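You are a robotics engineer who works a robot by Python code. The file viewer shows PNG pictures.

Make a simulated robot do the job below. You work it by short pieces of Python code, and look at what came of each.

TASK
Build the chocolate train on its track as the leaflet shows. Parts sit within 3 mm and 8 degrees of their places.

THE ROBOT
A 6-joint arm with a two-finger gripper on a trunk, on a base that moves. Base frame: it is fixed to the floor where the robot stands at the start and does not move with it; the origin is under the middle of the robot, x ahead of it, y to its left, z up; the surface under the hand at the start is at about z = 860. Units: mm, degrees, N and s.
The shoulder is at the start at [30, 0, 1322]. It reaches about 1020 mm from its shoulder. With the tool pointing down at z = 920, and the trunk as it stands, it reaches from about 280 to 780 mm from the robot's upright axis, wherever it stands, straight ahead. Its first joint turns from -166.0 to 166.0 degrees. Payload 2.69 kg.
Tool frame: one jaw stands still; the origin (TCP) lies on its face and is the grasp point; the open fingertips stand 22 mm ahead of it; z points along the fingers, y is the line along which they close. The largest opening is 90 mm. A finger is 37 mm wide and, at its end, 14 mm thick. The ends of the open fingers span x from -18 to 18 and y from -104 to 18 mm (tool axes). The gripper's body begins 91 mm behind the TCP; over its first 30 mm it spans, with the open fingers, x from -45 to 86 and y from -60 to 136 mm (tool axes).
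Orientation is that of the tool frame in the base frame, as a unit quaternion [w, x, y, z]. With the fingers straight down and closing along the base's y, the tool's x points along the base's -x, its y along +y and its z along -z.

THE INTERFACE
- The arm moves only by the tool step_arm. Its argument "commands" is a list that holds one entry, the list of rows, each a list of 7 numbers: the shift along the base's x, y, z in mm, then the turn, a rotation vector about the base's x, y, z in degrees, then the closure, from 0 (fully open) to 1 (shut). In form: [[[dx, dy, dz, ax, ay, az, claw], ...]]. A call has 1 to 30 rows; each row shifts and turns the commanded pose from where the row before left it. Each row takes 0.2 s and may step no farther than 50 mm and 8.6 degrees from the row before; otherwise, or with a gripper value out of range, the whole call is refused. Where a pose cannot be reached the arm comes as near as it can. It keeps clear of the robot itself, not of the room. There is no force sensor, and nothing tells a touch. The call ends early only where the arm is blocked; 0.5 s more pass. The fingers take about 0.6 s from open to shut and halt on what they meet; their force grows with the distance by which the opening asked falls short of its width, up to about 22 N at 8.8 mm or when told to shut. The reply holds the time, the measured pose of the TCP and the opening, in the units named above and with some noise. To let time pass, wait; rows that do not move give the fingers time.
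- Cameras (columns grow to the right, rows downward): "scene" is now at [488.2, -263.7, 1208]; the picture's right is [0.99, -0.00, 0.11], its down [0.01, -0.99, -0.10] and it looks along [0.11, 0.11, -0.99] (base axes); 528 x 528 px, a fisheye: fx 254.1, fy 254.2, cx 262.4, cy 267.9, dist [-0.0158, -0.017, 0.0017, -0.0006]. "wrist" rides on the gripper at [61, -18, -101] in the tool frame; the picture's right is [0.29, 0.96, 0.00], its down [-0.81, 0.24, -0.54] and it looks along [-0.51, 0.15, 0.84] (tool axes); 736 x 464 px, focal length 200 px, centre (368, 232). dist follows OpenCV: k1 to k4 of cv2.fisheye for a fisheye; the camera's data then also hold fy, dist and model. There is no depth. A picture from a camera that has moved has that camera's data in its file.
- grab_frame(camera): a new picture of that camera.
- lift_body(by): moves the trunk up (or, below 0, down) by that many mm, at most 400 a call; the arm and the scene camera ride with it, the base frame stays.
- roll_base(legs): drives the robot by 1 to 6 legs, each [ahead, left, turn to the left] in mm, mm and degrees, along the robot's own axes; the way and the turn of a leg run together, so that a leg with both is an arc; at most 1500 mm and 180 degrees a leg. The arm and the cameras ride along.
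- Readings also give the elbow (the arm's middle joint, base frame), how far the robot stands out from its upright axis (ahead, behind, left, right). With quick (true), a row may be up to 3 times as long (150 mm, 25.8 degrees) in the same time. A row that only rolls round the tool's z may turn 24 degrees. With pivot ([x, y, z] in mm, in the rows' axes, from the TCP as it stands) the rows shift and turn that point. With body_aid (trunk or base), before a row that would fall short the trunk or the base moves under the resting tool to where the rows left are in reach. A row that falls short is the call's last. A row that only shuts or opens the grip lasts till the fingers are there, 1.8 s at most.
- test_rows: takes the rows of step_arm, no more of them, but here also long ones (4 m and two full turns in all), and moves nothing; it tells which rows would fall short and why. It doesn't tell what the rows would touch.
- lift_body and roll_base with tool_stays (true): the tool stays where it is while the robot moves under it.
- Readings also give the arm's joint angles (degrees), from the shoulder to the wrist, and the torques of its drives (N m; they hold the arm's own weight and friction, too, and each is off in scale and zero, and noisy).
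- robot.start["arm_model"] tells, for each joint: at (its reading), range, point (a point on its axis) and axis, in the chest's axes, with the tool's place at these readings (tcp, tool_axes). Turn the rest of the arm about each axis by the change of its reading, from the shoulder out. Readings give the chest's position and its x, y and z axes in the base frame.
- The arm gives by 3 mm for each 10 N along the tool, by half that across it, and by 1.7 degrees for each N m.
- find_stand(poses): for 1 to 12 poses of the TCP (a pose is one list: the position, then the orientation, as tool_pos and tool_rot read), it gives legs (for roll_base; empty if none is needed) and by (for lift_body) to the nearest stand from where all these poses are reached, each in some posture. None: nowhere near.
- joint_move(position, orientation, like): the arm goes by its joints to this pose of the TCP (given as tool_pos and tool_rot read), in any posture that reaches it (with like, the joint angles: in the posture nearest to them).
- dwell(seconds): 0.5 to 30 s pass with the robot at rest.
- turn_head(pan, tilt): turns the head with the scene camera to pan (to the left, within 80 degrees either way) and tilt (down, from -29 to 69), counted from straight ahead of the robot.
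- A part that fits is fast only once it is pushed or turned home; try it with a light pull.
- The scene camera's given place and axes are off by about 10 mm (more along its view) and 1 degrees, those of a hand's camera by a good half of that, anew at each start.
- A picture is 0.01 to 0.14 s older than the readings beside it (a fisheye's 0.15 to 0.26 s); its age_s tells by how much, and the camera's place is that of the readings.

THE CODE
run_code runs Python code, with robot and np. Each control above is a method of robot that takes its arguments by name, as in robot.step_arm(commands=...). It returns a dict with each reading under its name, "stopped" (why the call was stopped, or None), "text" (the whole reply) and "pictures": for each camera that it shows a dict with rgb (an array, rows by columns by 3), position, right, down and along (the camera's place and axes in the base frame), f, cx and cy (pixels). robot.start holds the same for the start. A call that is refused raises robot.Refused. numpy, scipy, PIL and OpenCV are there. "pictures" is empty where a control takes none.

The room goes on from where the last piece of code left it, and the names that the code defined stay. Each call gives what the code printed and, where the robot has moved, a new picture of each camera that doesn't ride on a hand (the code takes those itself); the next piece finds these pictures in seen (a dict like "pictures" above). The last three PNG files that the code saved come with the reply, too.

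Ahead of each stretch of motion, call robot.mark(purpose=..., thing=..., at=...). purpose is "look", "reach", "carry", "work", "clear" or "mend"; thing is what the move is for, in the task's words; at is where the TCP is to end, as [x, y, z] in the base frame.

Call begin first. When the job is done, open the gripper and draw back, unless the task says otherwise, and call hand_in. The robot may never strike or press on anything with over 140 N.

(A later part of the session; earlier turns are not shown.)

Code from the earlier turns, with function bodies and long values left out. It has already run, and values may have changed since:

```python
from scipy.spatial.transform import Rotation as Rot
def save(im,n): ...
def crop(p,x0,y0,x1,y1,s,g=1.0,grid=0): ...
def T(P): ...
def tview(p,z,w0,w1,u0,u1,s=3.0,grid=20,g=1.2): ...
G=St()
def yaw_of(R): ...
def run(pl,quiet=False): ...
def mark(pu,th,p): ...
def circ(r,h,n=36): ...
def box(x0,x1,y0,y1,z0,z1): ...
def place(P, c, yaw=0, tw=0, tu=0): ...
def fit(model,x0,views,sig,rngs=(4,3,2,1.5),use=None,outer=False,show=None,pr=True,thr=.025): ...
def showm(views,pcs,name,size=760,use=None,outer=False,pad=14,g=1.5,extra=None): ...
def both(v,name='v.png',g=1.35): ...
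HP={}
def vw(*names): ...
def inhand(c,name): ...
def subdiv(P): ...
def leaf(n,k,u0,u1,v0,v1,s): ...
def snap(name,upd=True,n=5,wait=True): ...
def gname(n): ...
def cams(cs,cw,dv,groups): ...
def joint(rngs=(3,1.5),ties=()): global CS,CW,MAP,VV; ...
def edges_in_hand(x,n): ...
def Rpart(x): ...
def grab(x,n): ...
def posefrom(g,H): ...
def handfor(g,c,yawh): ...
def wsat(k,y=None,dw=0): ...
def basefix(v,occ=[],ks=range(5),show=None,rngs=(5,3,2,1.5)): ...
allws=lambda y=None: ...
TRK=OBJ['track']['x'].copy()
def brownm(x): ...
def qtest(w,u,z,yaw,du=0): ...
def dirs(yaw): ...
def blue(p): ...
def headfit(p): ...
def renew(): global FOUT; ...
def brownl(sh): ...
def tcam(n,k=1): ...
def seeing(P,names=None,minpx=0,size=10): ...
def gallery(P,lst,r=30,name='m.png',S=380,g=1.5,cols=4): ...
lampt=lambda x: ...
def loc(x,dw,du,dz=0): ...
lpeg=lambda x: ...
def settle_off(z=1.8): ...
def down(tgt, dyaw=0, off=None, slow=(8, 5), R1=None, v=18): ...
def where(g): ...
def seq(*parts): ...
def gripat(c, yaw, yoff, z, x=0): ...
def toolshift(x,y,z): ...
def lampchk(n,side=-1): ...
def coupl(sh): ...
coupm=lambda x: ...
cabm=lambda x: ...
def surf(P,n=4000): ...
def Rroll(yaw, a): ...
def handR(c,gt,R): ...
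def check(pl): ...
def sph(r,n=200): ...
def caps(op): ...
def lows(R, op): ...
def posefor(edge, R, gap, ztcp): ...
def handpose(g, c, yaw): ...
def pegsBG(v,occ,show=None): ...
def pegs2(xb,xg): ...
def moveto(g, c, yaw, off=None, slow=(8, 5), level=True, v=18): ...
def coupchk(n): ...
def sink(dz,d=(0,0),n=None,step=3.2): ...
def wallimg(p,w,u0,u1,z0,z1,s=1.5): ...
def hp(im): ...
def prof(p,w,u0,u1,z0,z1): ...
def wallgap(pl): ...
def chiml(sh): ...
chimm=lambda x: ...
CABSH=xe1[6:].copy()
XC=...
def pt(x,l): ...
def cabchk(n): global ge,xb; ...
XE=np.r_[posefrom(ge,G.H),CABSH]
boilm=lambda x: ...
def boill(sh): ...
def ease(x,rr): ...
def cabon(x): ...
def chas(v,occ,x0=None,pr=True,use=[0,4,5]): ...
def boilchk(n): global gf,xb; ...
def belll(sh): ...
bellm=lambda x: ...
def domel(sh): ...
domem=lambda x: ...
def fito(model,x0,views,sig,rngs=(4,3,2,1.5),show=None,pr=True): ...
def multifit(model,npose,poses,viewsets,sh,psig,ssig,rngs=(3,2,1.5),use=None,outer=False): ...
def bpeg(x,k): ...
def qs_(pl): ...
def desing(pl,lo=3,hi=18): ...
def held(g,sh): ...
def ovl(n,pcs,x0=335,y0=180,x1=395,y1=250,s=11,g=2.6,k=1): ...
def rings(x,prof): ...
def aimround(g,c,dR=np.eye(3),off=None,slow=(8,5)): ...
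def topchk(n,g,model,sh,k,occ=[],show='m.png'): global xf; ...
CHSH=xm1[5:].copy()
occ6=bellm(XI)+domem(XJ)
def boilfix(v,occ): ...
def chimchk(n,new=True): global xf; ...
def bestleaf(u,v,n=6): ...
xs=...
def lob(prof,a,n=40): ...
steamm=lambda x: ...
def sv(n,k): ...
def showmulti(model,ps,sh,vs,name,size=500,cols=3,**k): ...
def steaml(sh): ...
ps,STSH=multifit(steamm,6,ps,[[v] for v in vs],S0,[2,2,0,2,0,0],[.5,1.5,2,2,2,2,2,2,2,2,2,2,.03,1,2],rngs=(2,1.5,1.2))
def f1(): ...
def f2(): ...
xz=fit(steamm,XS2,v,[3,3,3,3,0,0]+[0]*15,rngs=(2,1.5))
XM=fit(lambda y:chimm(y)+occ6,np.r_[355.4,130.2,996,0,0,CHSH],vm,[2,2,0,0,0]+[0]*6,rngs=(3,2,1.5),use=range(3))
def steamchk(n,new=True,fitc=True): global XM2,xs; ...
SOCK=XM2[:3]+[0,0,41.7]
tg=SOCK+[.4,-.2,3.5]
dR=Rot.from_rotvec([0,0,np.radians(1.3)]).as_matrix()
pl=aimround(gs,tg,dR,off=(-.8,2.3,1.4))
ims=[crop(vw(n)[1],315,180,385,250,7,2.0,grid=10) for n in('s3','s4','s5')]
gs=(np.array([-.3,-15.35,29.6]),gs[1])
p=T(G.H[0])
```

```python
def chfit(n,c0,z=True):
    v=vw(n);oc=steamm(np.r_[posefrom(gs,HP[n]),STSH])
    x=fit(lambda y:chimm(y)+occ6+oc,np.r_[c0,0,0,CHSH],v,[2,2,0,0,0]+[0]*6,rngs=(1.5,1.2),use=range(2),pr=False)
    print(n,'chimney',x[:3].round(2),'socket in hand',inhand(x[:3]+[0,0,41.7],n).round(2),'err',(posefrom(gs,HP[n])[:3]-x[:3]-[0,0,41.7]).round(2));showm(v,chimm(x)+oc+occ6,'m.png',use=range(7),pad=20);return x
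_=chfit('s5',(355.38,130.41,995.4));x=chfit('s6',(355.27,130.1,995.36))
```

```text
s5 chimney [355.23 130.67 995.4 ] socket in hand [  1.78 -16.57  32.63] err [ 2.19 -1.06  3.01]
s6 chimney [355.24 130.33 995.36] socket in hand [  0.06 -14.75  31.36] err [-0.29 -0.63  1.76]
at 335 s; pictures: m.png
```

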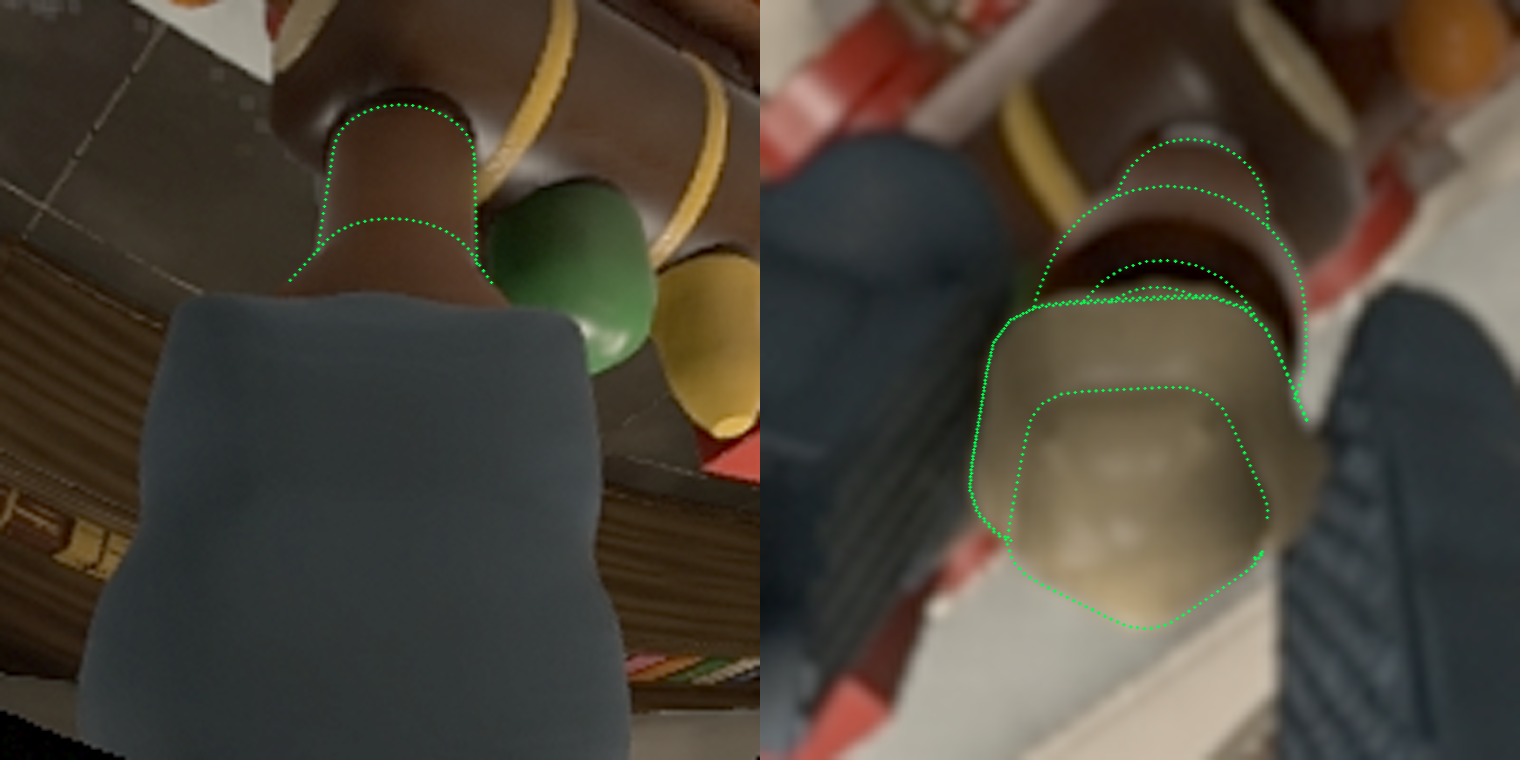

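```python
p=T(G.H[0]);mark('carry','steam puff',p+[.7,.4,-5.8]);sink(5.8,(.7,.4),n=2)
v=snap('s7');xs=fit(steamm,np.r_[posefrom(gs,G.H),STSH],v,[2,2,0,3,0,0]+[0]*15,rngs=(3,2,1.5),pr=False);print('in hand',inhand(xs,'s7').round(2),xs[3].round(1))
xf,y=boilfix(v,chimm(XM)+occ6+steamm(xs));CREL=np.array([354.75,129.8,994.45])
x=chfit('s7',CREL+y[:3]-TRK[:3])
```

```text
t 335.5 cmd [ 368.6  138.1 1061.3] meas-cmd [-1.1  0.5  0.5] rot [-0.11  0.4  -0.36] grip 29.9 q [-15.6, 53.3, 0.0, 134.7, -1.5, -7.8, 92.0] tq [-1.58, -23.44, 2.34, 1.93, 0.26, 0.06, -0.48] chest [41.7, -78.1, 1467.3]
s7 hand [ 368.2  139.  1061.9] off [-0.4  0.9  0.6] yaw -56.29 tilt [0.09 0.51] spread 1.0 head [ 0.11 -0.42] 46
in hand [  0.24 -15.39  29.6 ] 105.8
track seen at [ 0.59  0.26  0.72 -0.05]
s7 chimney [355.34 130.1  995.17] socket in hand [ -0.4  -15.5   25.11] err [ 0.03  0.18 -4.49]
at 336 s; pictures: scene, m.png
```

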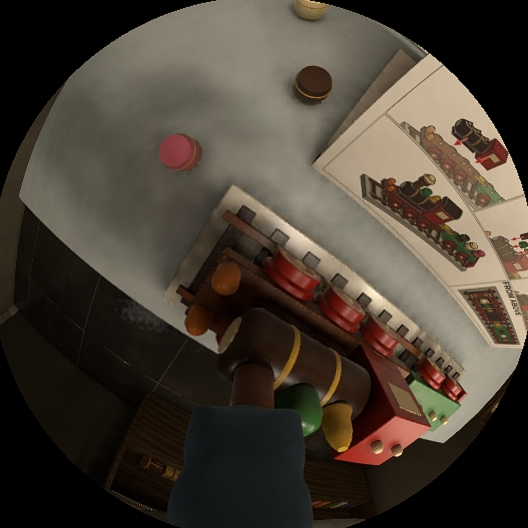

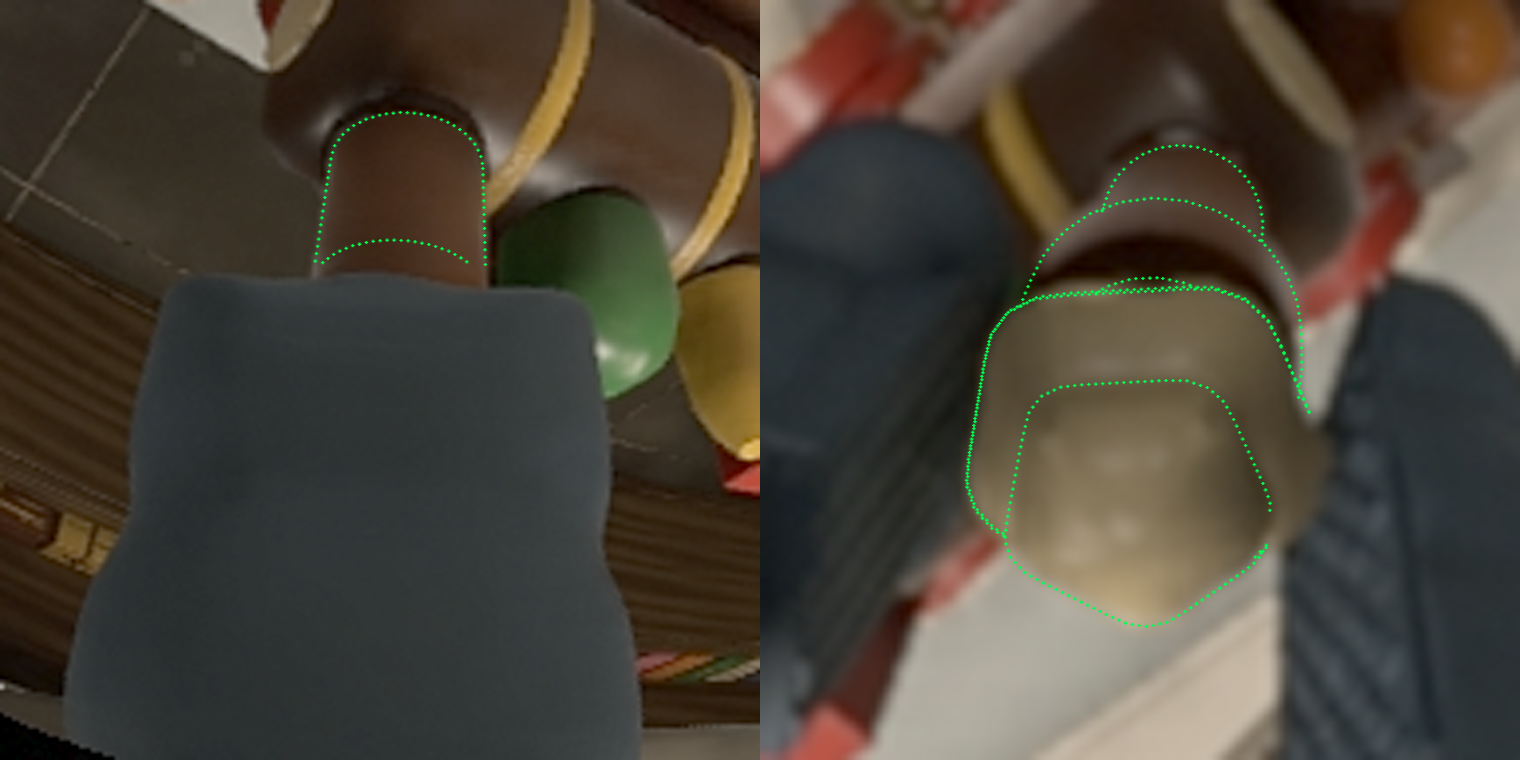

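```python
p=T(G.H[0]);mark('carry','steam puff',p+[.3,0,-5.2]);sink(5.2,(.3,0),n=2)
v=snap('s8');xs=fit(steamm,np.r_[posefrom(gs,G.H),STSH],v,[2,2,0,3,0,0]+[0]*15,rngs=(3,2,1.5),pr=False);print('in hand',inhand(xs,'s8').round(2),xs[3].round(1))
xf,y=boilfix(v,chimm(XM)+occ6+steamm(xs))
x=chfit('s8',CREL+y[:3]-TRK[:3])
PR=(753,-147,864);L=seeing(PR);print(L[:24]);gallery(PR,L[:12],r=48,name='a.png',g=2.2)
```

```text
t 336.8 cmd [ 368.9  138.1 1056.1] meas-cmd [-1.1  0.2  0.5] rot [-0.11  0.4  -0.36] grip 29.9 q [-15.5, 54.0, 0.0, 134.3, -1.5, -8.1, 91.8] tq [-2.38, -22.75, 2.36, 1.92, 0.3, 0.06, -0.41] chest [41.7, -78.0, 1467.3]
s8 hand [ 367.9  139.5 1057.3] off [-1.   1.4  1.2] yaw -56.25 tilt [0.07 0.47] spread 0.8 head [ 0.12 -0.43] 50
in hand [  0.22 -15.41  29.6 ] 106.8
track seen at [-0.03  0.46  0.82 -0.01]
s8 chimney [354.74 130.14 995.27] socket in hand [ -0.59 -16.01  20.45] err [ 0.32  0.62 -9.15]
[(56, 'c2', 0), (57, 'c3', 0), (60, 'c6', 0), (63, 'c5', 0), (65, 'c4', 0), (88, 'c7', 0), (116, 'c1', 0), (171, 'c2', 1), (174, 'c3', 1), (176, 'c5', 1), (176, 'c6', 1), (180, 'c4', 1), (195, 'c7', 1), (210, 'e3', 1), (215, 'e2', 1), (220, 'c1', 1), (223, 'm3', 1), (226, 'm2', 1), (233, 'e4', 1), (263, 'e1', 1), (269, 'm1', 1), (337, 'k3', 0), (344, 'k6', 0), (346, 'k1', 0)]
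at 337 s; pictures: scene, m.png, a.png
```

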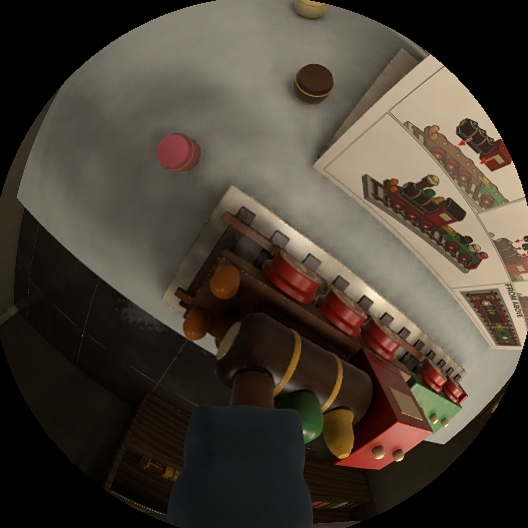

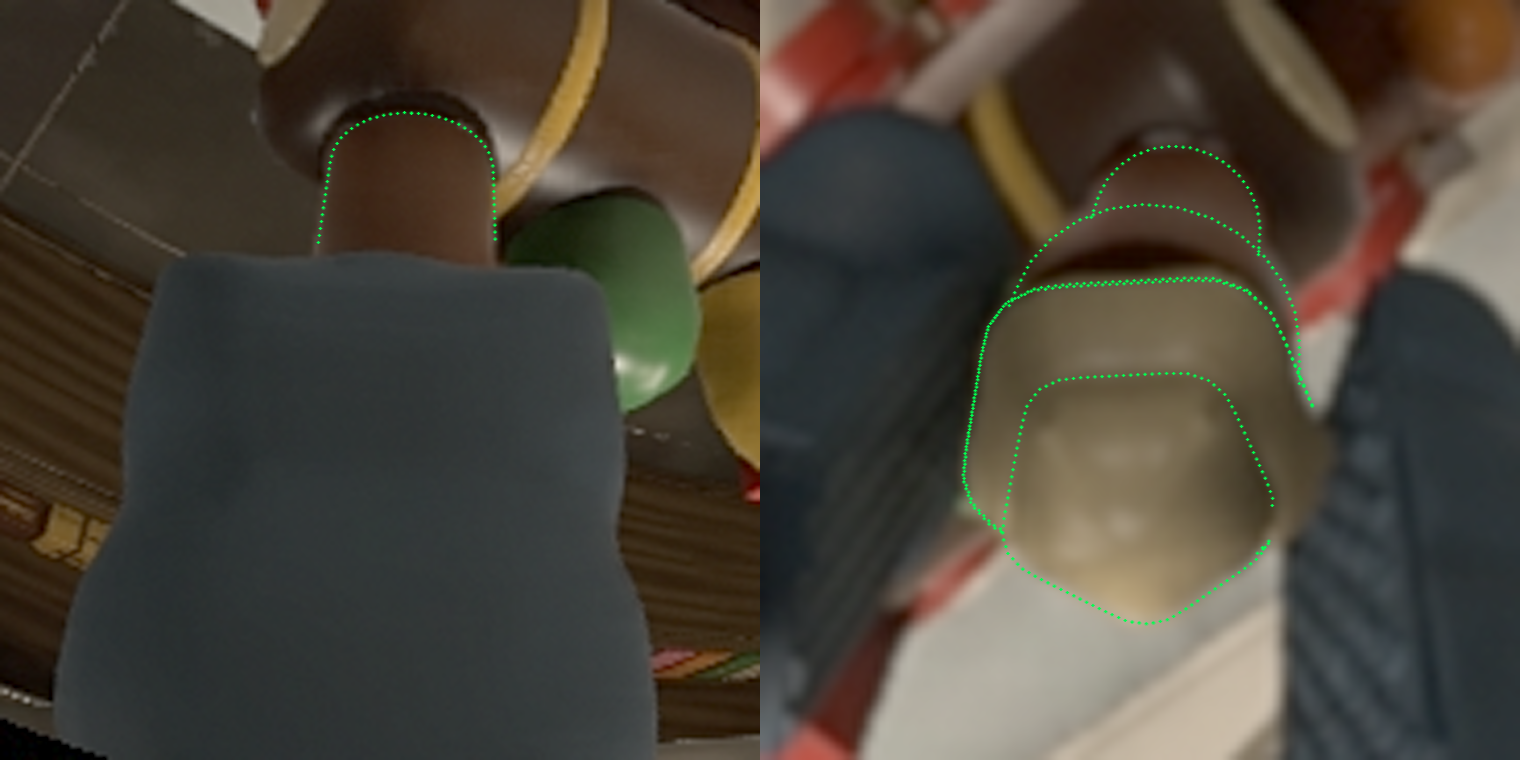

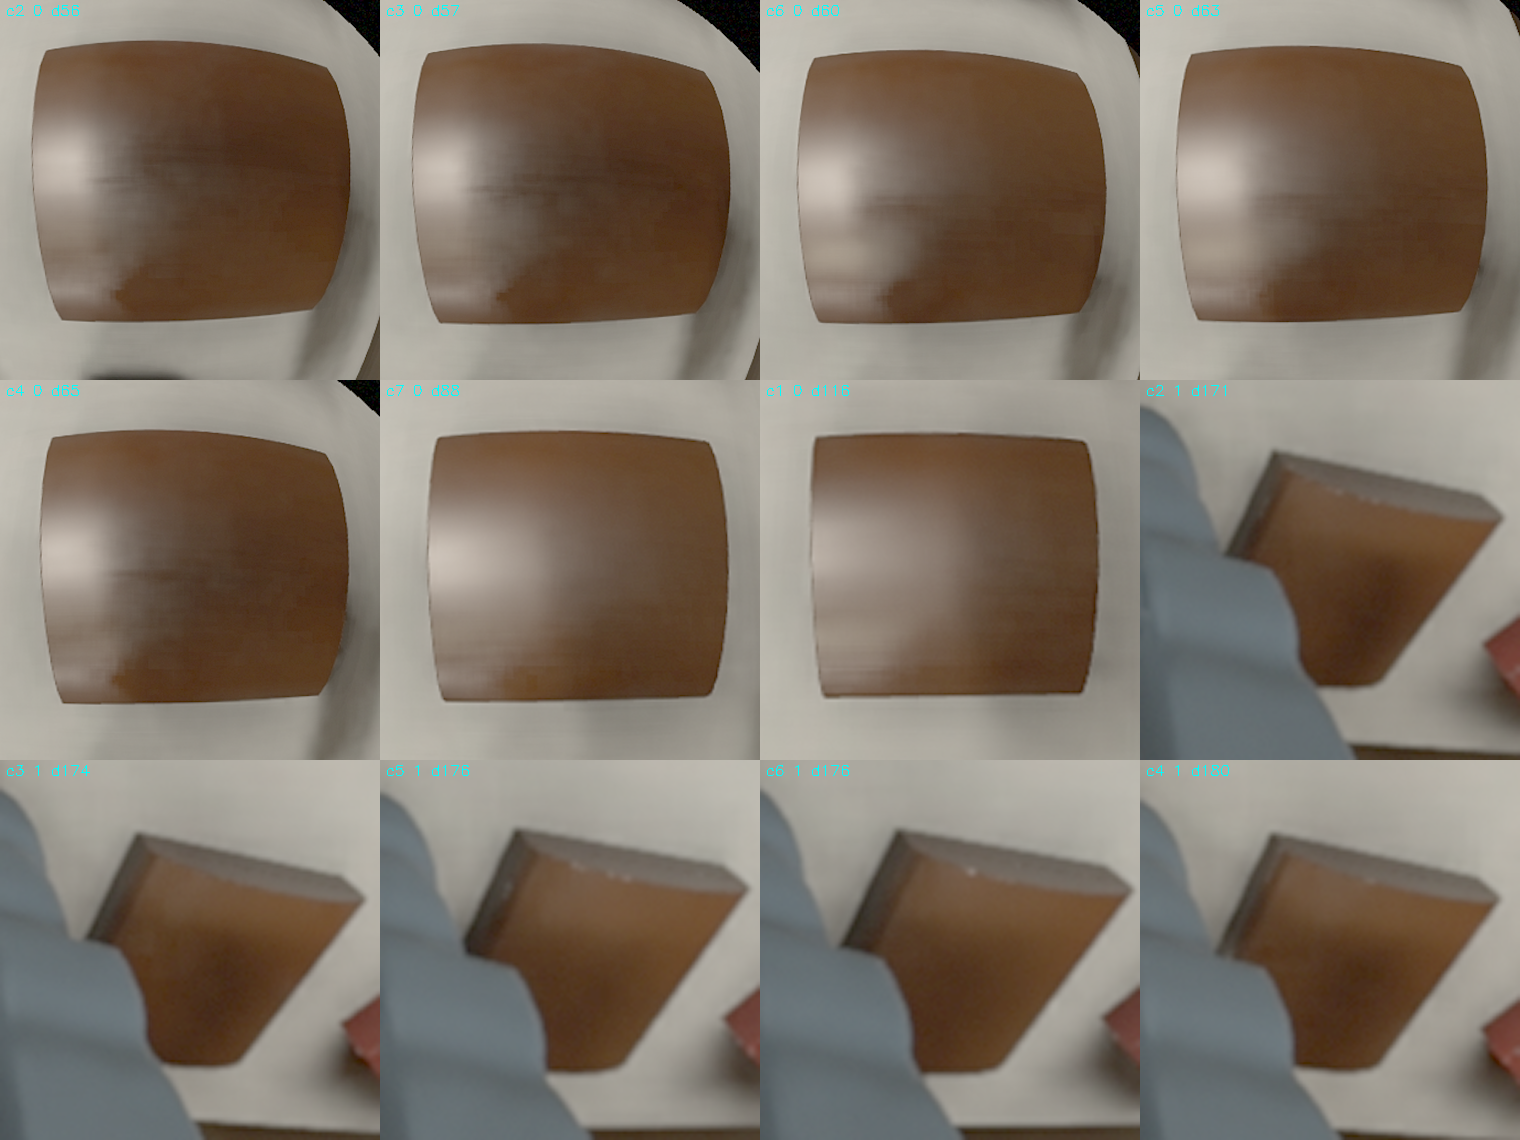

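```python
XS_final=xs.copy();XM_final=x.copy()
def roofl(sh):
    L,W,h0,h1=sh;y=np.linspace(-1,1,13);z=h0+(h1-h0)*(1-y**2)
    # local y = along the ridge, x = across
    top=np.vstack([np.c_[y*W/2,np.full(13,s*L/2),z] for s in(-1,1)])
    bot=np.array([[a*W/2,b*L/2,h] for a in(-1,1) for b in(-1,1) for h in(0,h0-.05)])
    return [subdiv(bot) if False else bot,top]
print(CABSH,XE[:6])
```

```text
[52.8640106  52.70875493 78.11916732 25.93954249  3.99600526  8.06644979] [354.4971215   21.69174537 932.55412966   0.44652161   0.13928016   0.38625818]
at 337 s; pictures: none, as the robot has not moved
```

```python
def roofl(sh):
    L,W,h0,h1=sh;y=np.linspace(-1,1,13);z=h0+(h1-h0)*(1-y**2)
    top=np.vstack([np.c_[y*W/2,np.full(13,s*L/2),z] for s in(-1,1)])
    return [box(-W/2,W/2,-L/2,L/2,0,h0-.05),top]
roofm=lambda x:[place(P,x[:3],x[3],x[4],x[5]) for P in roofl(x[6:])]
x0=np.r_[753,-147,858.5,84,0,0,62,58,8,14]
VR=[('c1',0),('c7',0),('c2',0),('c2',1),('c5',1),('c7',1),('e3',1),('m3',1),('e1',1)];vr=[sv(*a) for a in VR]
x=fit(roofm,x0,vr[:2]+vr[3:6],[4,4,0,4,0,0,4,4,3,3],rngs=(8,6,4,3,2))
ps0=[fit(roofm,x,[v],[3,3,0,2,0,0]+[0]*4,rngs=(4,3,2),pr=False)[:6] for v in vr]
ps,RFSH=multifit(roofm,6,ps0,[[v] for v in vr],x[6:],[2,2,.5,2,0,0],[3,3,3,3],rngs=(3,2,1.5))
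showmulti(roofm,ps,RFSH,vr,'m.png',pad=8,g=2)
```

```text
[754.7, -145.6, 858.5, 84.7, 0.0, 0.0, 59.5, 57.1, 9.9, 16.0] n [377, 512, 143, 139, 152] med [0.2, 0.12, 0.87, 0.37, 0.39]
[[753.7, -145.4, 858.8, 84.7, 0.0, 0.0], [754.6, -145.6, 859.2, 84.7, 0.0, 0.0], [754.8, -145.9, 858.4, 84.7, 0.0, 0.0], [755.8, -145.8, 857.9, 84.6, 0.0, 0.0], [755.4, -144.9, 858.4, 84.5, 0.0, 0.0], [755.9, -145.1, 858.2, 84.6, 0.0, 0.0], [754.1, -144.5, 859.0, 84.9, 0.0, 0.0], [753.5, -142.8, 861.1, 84.8, 0.0, 0.0], [754.8, -146.2, 856.8, 85.0, 0.0, 0.0]] [58.86, 56.75, 9.74, 16.45]
at 337 s; pictures: m.png
```

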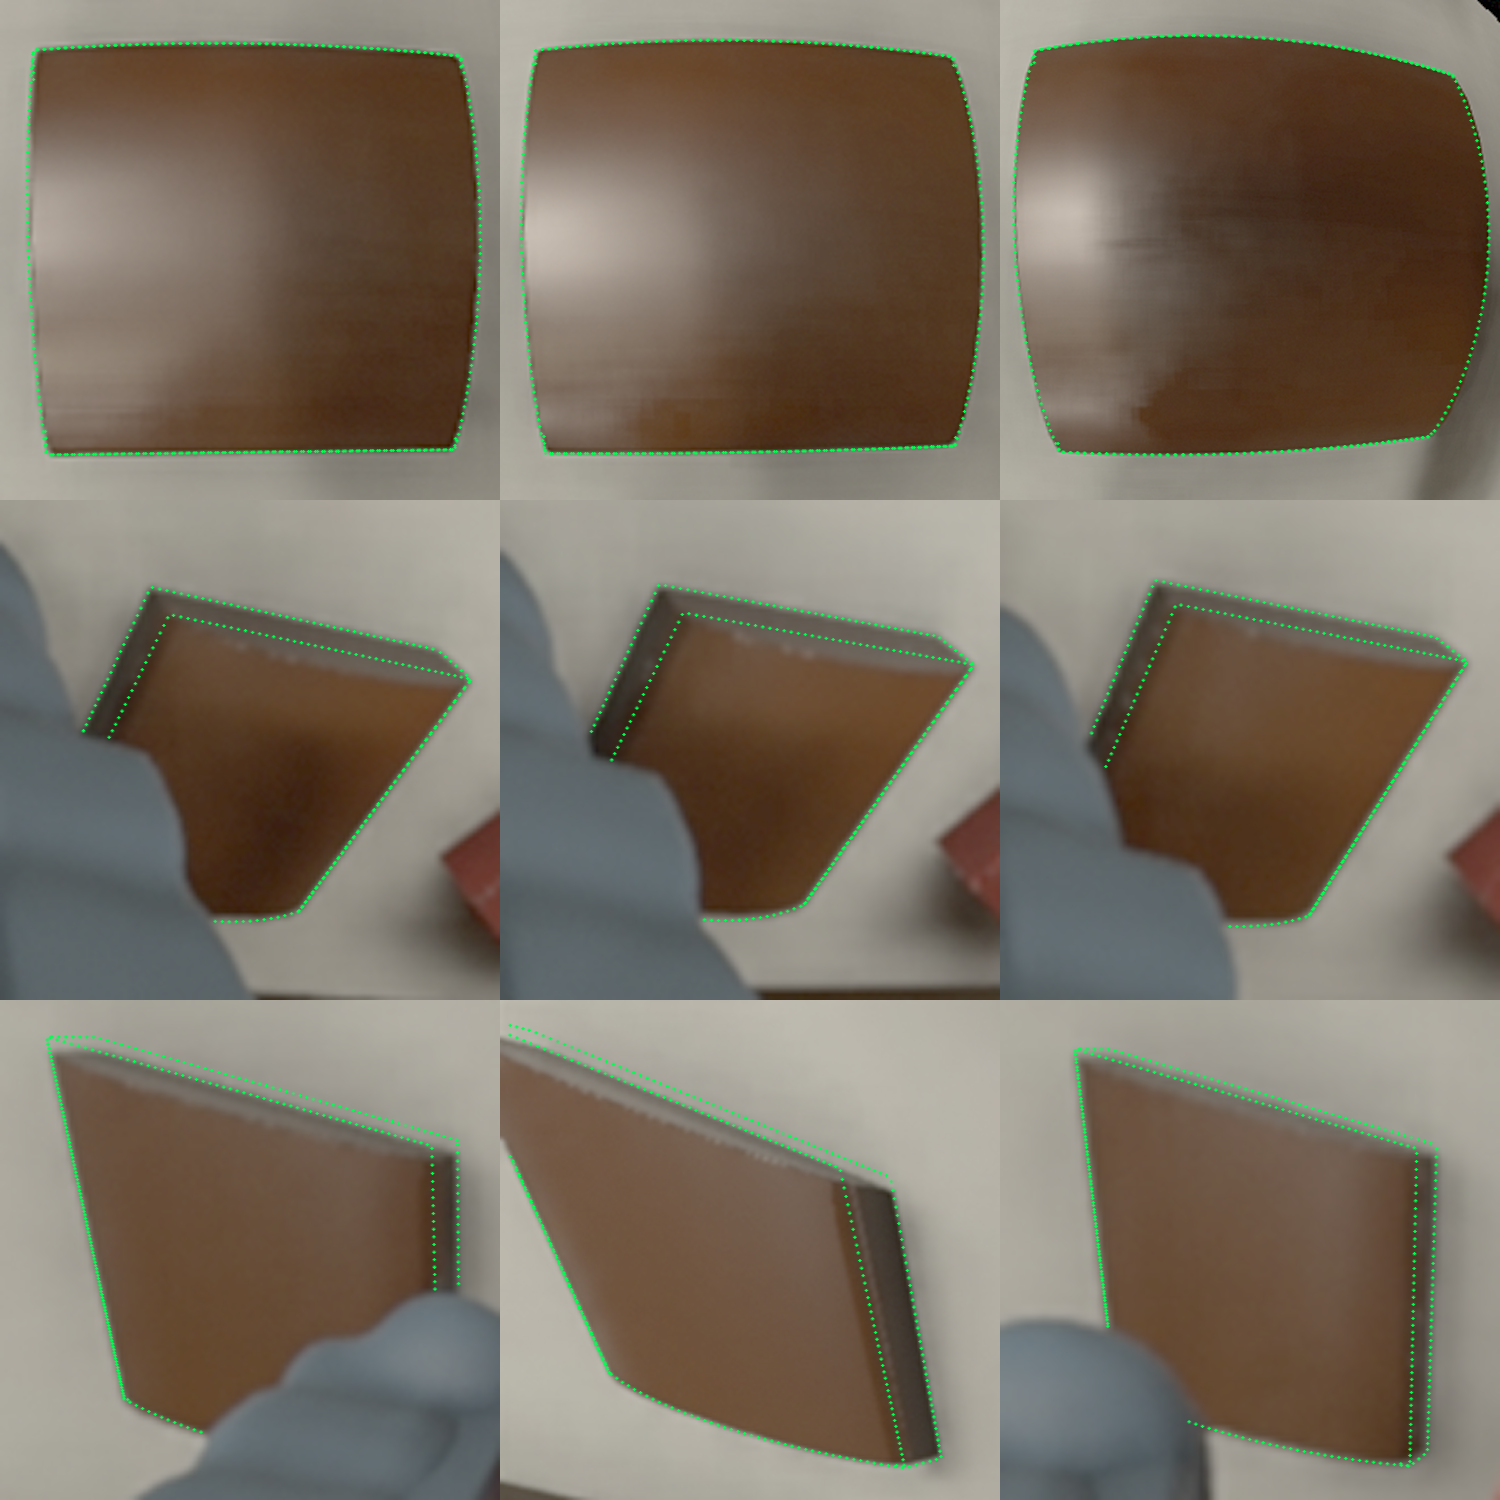

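```python
best=[]
for h0,h1,L in((8,14,58),(7,14,58.5),(8.5,15.5,58)):
    s0=np.array([L,57,h0,h1]);p0=[np.r_[755,-145.3,858.5,84.7,0,0] for v in vr]
    p0=[fit(roofm,np.r_[p,s0],[v],[3,3,0,0,0,0]+[0]*4,rngs=(4,3,2),pr=False)[:6] for p,v in zip(p0,vr)]
    ps,sh=multifit(roofm,6,p0,[[v] for v in vr],s0,[2,2,0,1,0,0],[3,3,3,3],rngs=(2,1.5,1.2));best.append((ps,sh))
ps,RFSH=best[0];showmulti(roofm,ps,RFSH,vr,'m.png',pad=8,g=2)
```

```text
[[754.1, -145.5, 858.5, 84.7, 0.0, 0.0], [755.6, -145.6, 858.5, 84.7, 0.0, 0.0], [755.2, -146.0, 858.5, 84.7, 0.0, 0.0], [755.8, -145.8, 858.5, 84.4, 0.0, 0.0], [755.7, -144.4, 858.5, 84.5, 0.0, 0.0], [756.0, -144.8, 858.5, 84.5, 0.0, 0.0], [756.2, -145.5, 858.5, 84.8, 0.0, 0.0], [756.0, -145.8, 858.5, 84.8, 0.0, 0.0], [755.0, -145.4, 858.5, 85.3, 0.0, 0.0]] [59.08, 57.79, 8.66, 14.71]
[[754.0, -145.5, 858.5, 84.7, 0.0, 0.0], [754.2, -145.4, 858.5, 84.6, 0.0, 0.0], [754.2, -145.9, 858.5, 84.7, 0.0, 0.0], [755.9, -145.8, 858.5, 84.4, 0.0, 0.0], [755.8, -144.4, 858.5, 84.4, 0.0, 0.0], [756.1, -144.9, 858.5, 84.4, 0.0, 0.0], [754.7, -145.3, 858.5, 85.0, 0.0, 0.0], [756.2, -145.8, 858.5, 84.8, 0.0, 0.0], [754.9, -145.4, 858.5, 85.1, 0.0, 0.0]] [59.33, 57.74, 8.68, 14.51]
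[[754.0, -145.5, 858.5, 84.7, 0.0, 0.0], [755.6, -145.6, 858.5, 84.7, 0.0, 0.0], [754.2, -145.9, 858.5, 84.7, 0.0, 0.0], [755.9, -145.8, 858.5, 84.4, 0.0, 0.0], [755.8, -144.4, 858.5, 84.4, 0.0, 0.0], [756.1, -144.9, 858.5, 84.4, 0.0, 0.0], [756.3, -145.5, 858.5, 84.8, 0.0, 0.0], [756.2, -145.9, 858.5, 84.8, 0.0, 0.0], [754.9, -145.4, 858.5, 85.3, 0.0, 0.0]] [59.35, 57.8, 8.67, 14.49]
at 337 s; pictures: m.png
```

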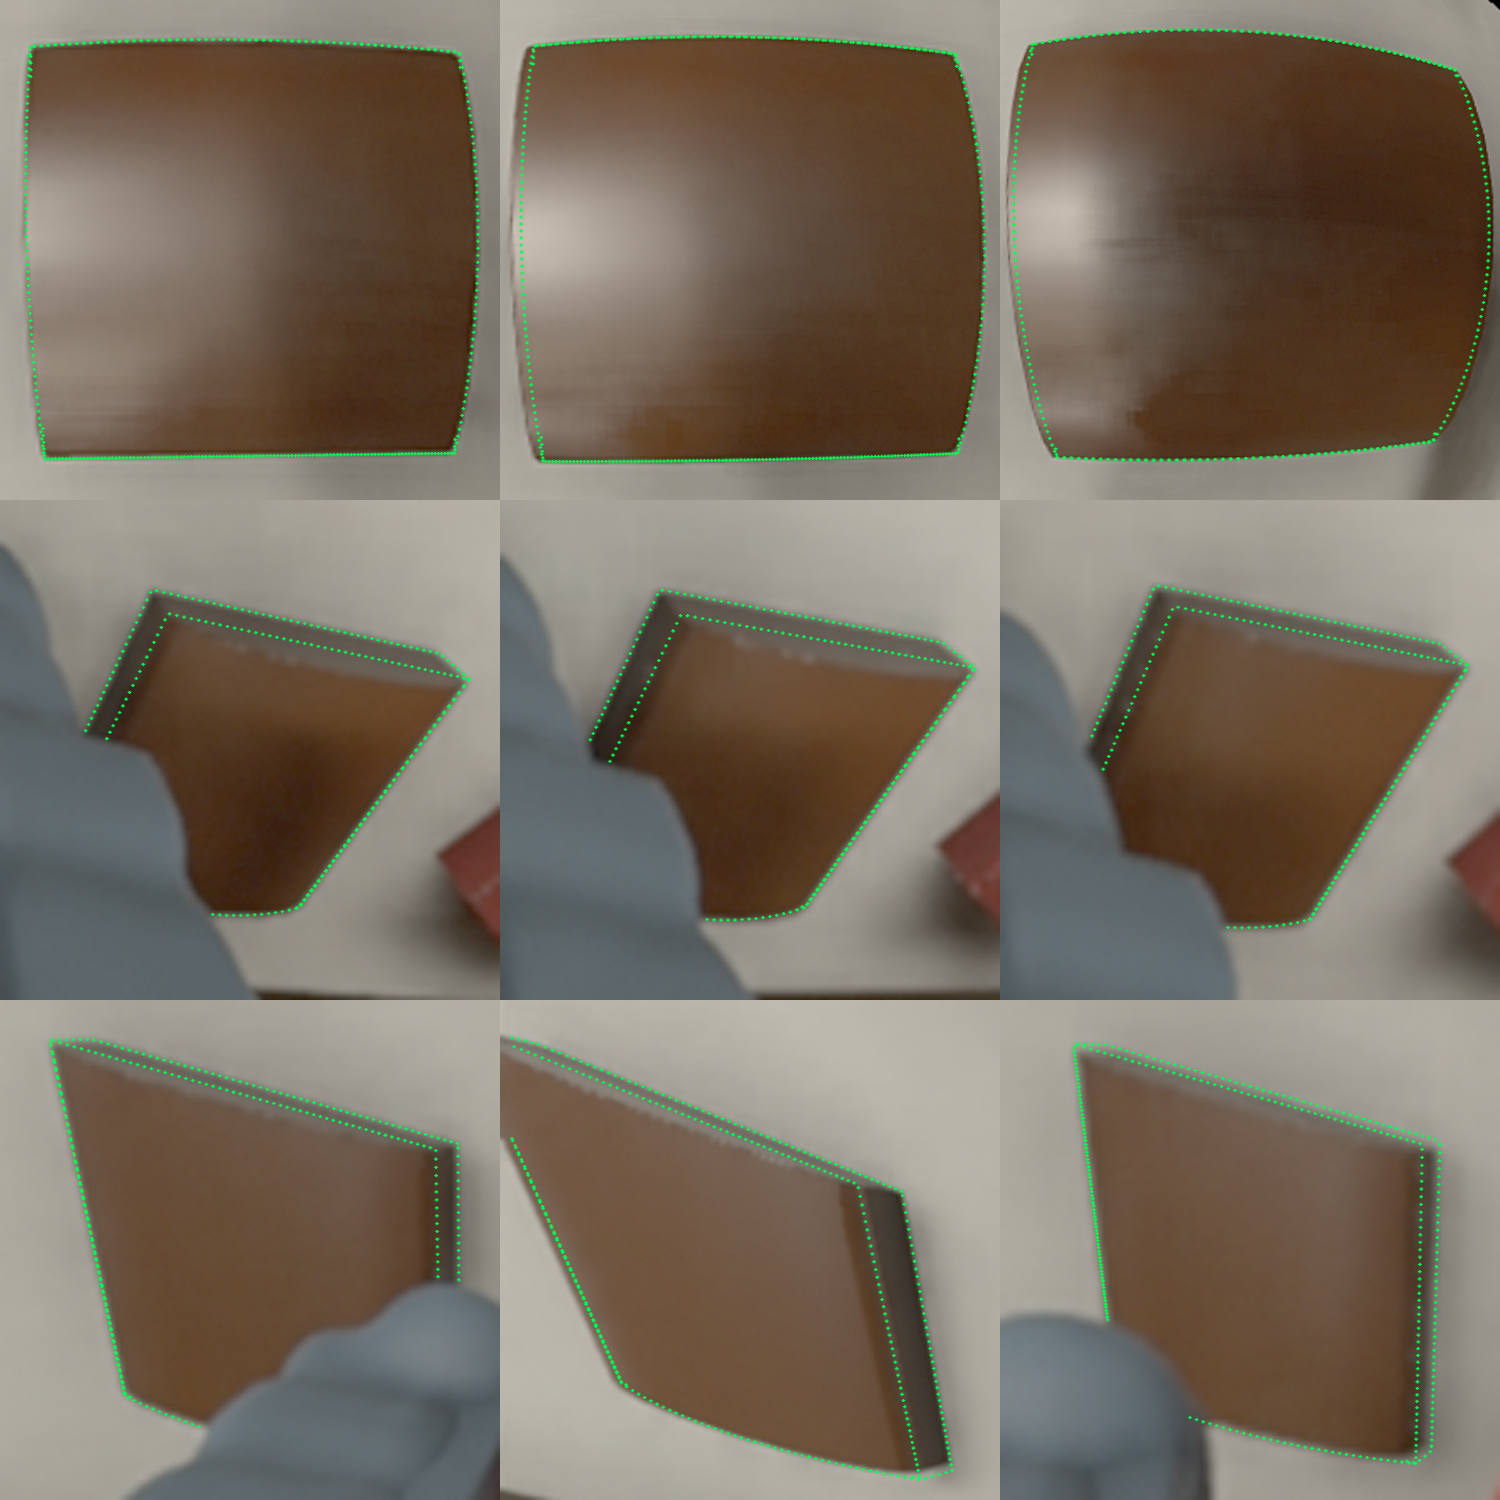

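```python
def roofl(sh,n=10):
    L,W,h0,h1=sh;a=np.linspace(0,np.pi,n+1);y=np.cos(a);z=h0+(h1-h0)*np.sin(a)
    top=np.vstack([np.c_[y*W/2,np.full(n+1,s*L/2),z] for s in(-1,1)])
    return [box(-W/2,W/2,-L/2,L/2,0,h0-.05),top]
s0=np.array([60,57.8,8,14.5]);p0=[np.r_[755,-145.3,858.5,84.7,0,0] for v in vr]
p0=[fit(roofm,np.r_[p,s0],[v],[3,3,0,0,0,0]+[0]*4,rngs=(4,3,2),pr=False)[:6] for p,v in zip(p0,vr)]
ps,RFSH=multifit(roofm,6,p0,[[v] for v in vr],s0,[2,2,0,1,0,0],[3,3,3,3],rngs=(3,2,1.5,1.2))
showmulti(roofm,ps,RFSH,vr,'m.png',pad=8,g=2)
XR=np.r_[np.median(ps,0),RFSH]
save(np.hstack([tview(vw('m1')[1],862,640,860,-330,-60,2.8),tview(vw('c7')[0],862,640,860,-330,-60,2.8)]),'a.png')
```

```text
[[753.7, -145.5, 858.5, 84.7, 0.0, 0.0], [754.8, -145.5, 858.5, 84.7, 0.0, 0.0], [754.8, -146.0, 858.5, 84.7, 0.0, 0.0], [755.6, -146.5, 858.5, 84.4, 0.0, 0.0], [755.4, -145.2, 858.5, 84.3, 0.0, 0.0], [755.8, -145.4, 858.5, 84.3, 0.0, 0.0], [754.6, -145.1, 858.5, 85.0, 0.0, 0.0], [754.3, -145.8, 858.5, 84.8, 0.0, 0.0], [754.6, -145.4, 858.5, 85.1, 0.0, 0.0]] [59.01, 58.0, 8.43, 16.0]
at 337 s; pictures: m.png, a.png
```

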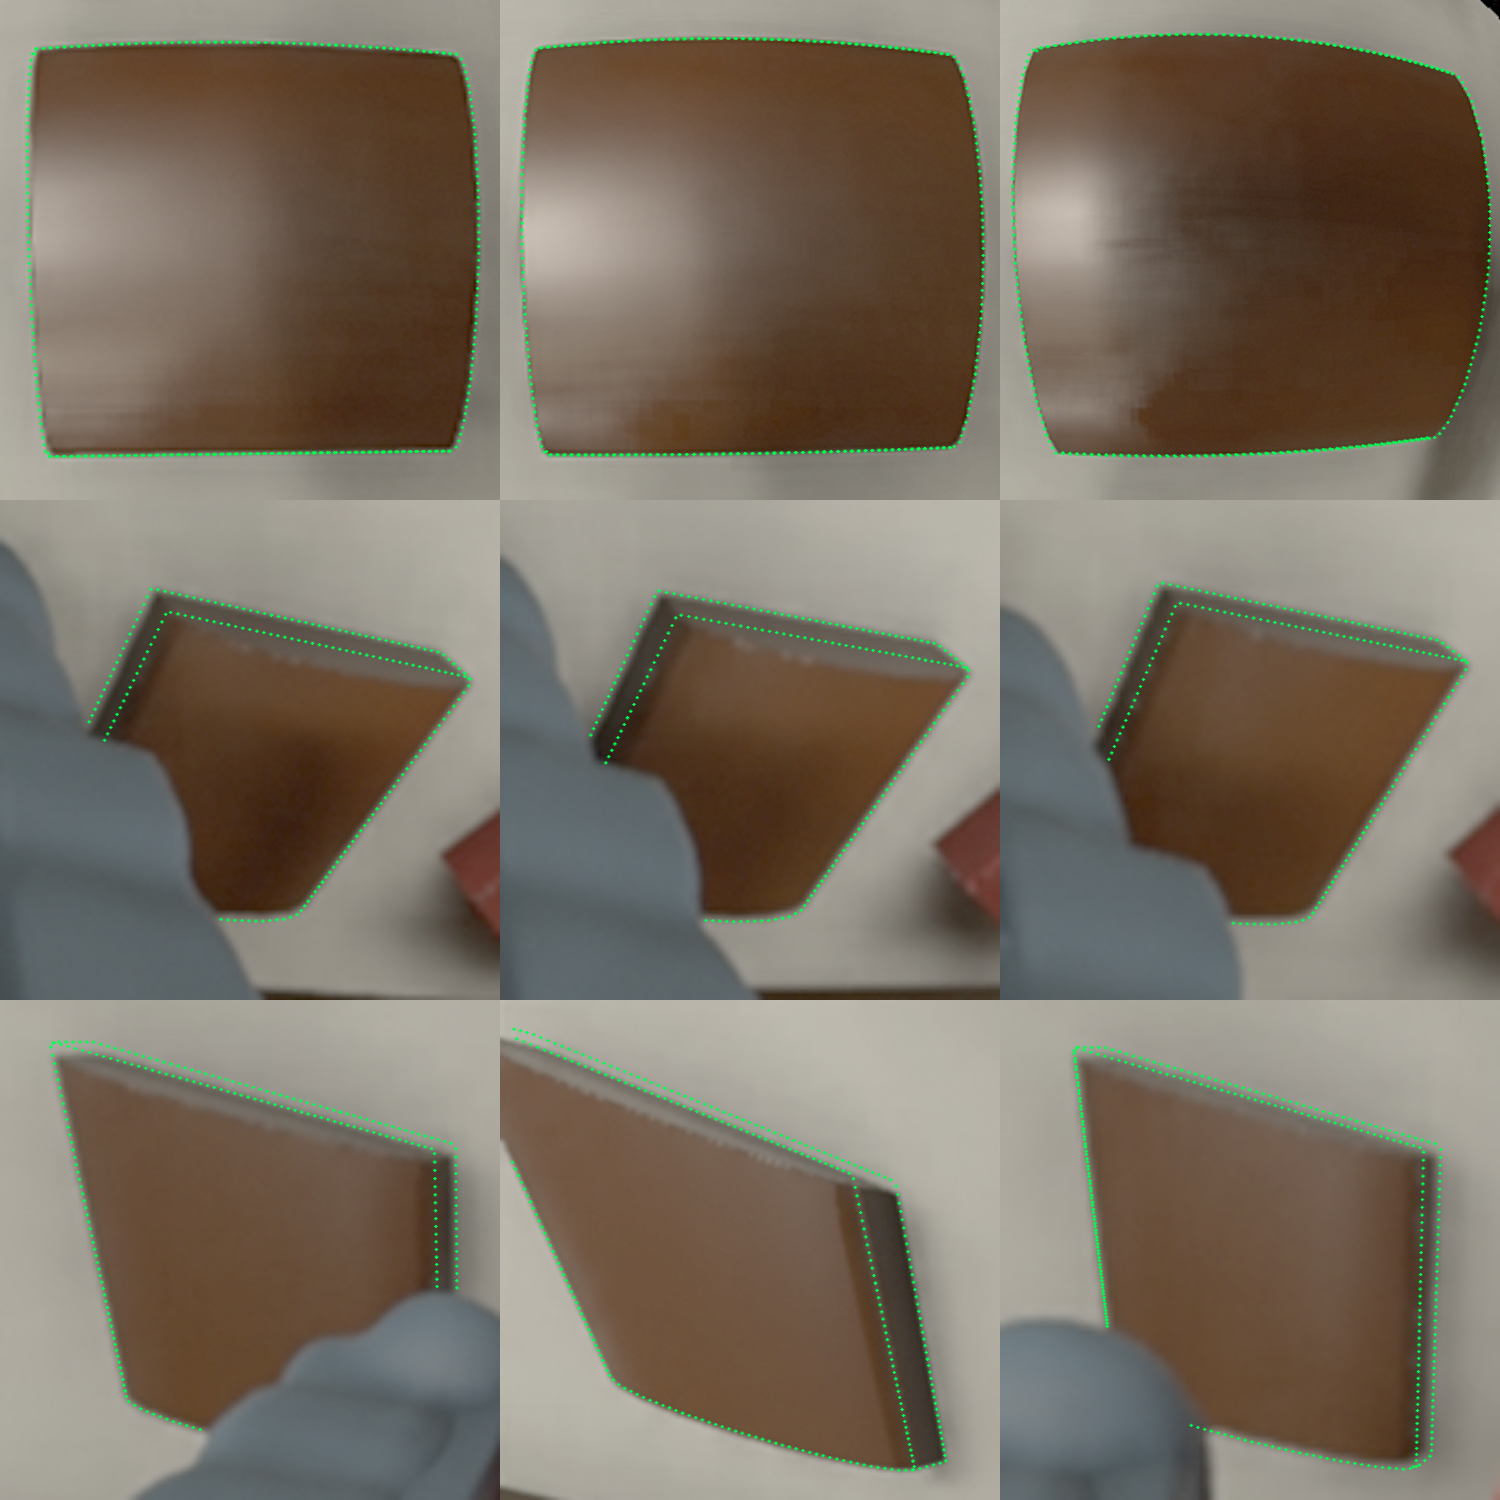

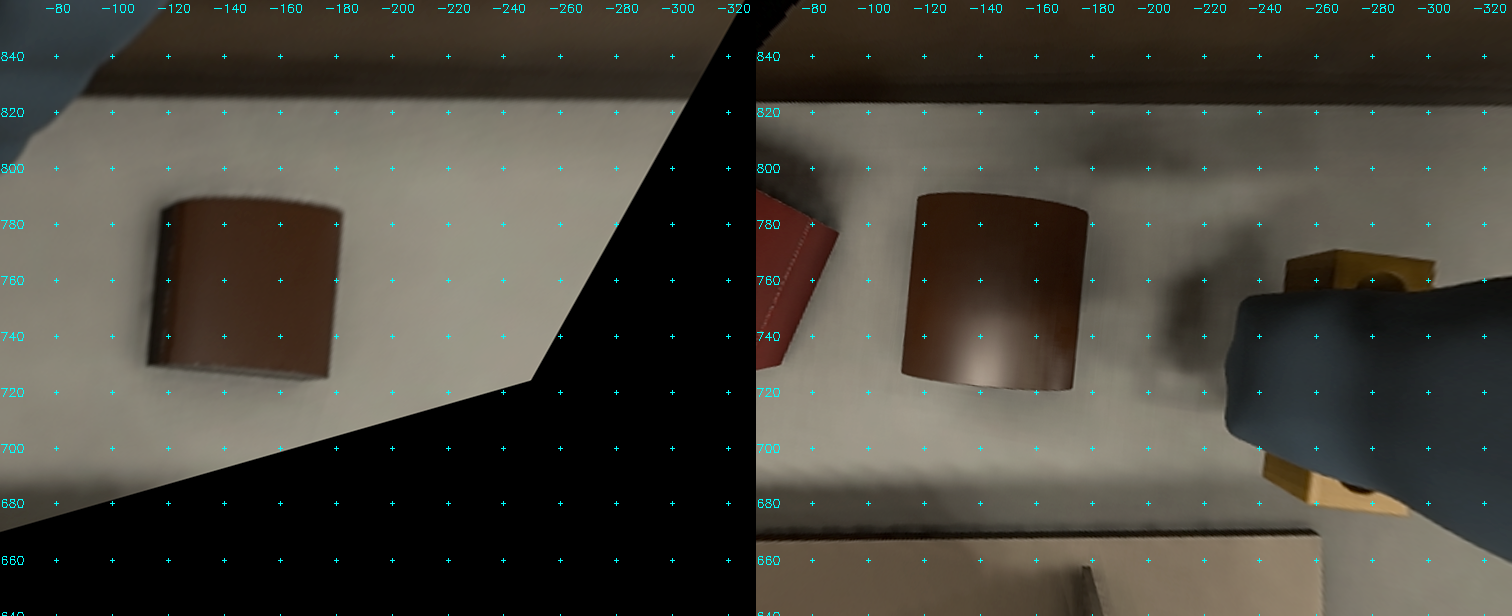

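```python
for n in ('c2','c3','c4','c5','c6','c7'):
    P,R=HP[n];print(n,T(P).round(1),'yaw %.1f'%yaw_of(R),'roll %.1f'%np.degrees(np.arcsin(R[2,1])),(np.array(lows(R,21))+P[2]).round(1))
print(XC[6:])
for a in (4,5,6,7,8): print(a,[np.round(lows(Rroll(0,a),op),1).tolist() for op in (58,62,68)])
L1=bestleaf(98,75,8);print(L1)
save(np.hstack([leaf(n,k,70,130,50,100,12) for d,n,k in L1[:6:3]]),'a.png')
both(vw('c6'))
```

```text
c2 [ 731.7 -214.8  884.9] yaw -7.6 roll 2.5 [861. 863.]
c3 [ 731.2 -218.4  886. ] yaw -7.6 roll 2.5 [862.1 864.1]
c4 [ 730.7 -219.3  894.3] yaw -7.5 roll 2.6 [870.4 872.3]
c5 [ 731.8 -217.   885.9] yaw -7.6 roll 7.7 [862.2 861.2]
c6 [ 731.  -219.6  882.7] yaw -7.5 roll 7.8 [859.1 858. ]
c7 [ 733.4 -219.7  911.3] yaw -7.6 roll 7.7 [887.7 886.6]
[55.73065712 21.70328684  9.20471073 35.9640932   5.90551086]
4 [[-23.9, -23.6], [-23.9, -23.1], [-23.9, -22.0]]
5 [[-23.8, -24.8], [-23.8, -24.4], [-23.8, -23.4]]
6 [[-23.8, -25.9], [-23.8, -25.6], [-23.8, -24.7]]
7 [[-23.7, -27.1], [-23.7, -26.9], [-23.7, -26.1]]
8 [[-23.6, -28.3], [-23.6, -28.1], [-23.6, -27.4]]
[(78, 'k10', 0), (78, 'k9', 0), (84, 'k8', 0), (90, 'k7', 0), (97, 'f7', 0), (102, 'f6', 0), (109, 'f5', 0), (117, 'f4', 0)]
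at 337 s; pictures: a.png, v.png
```

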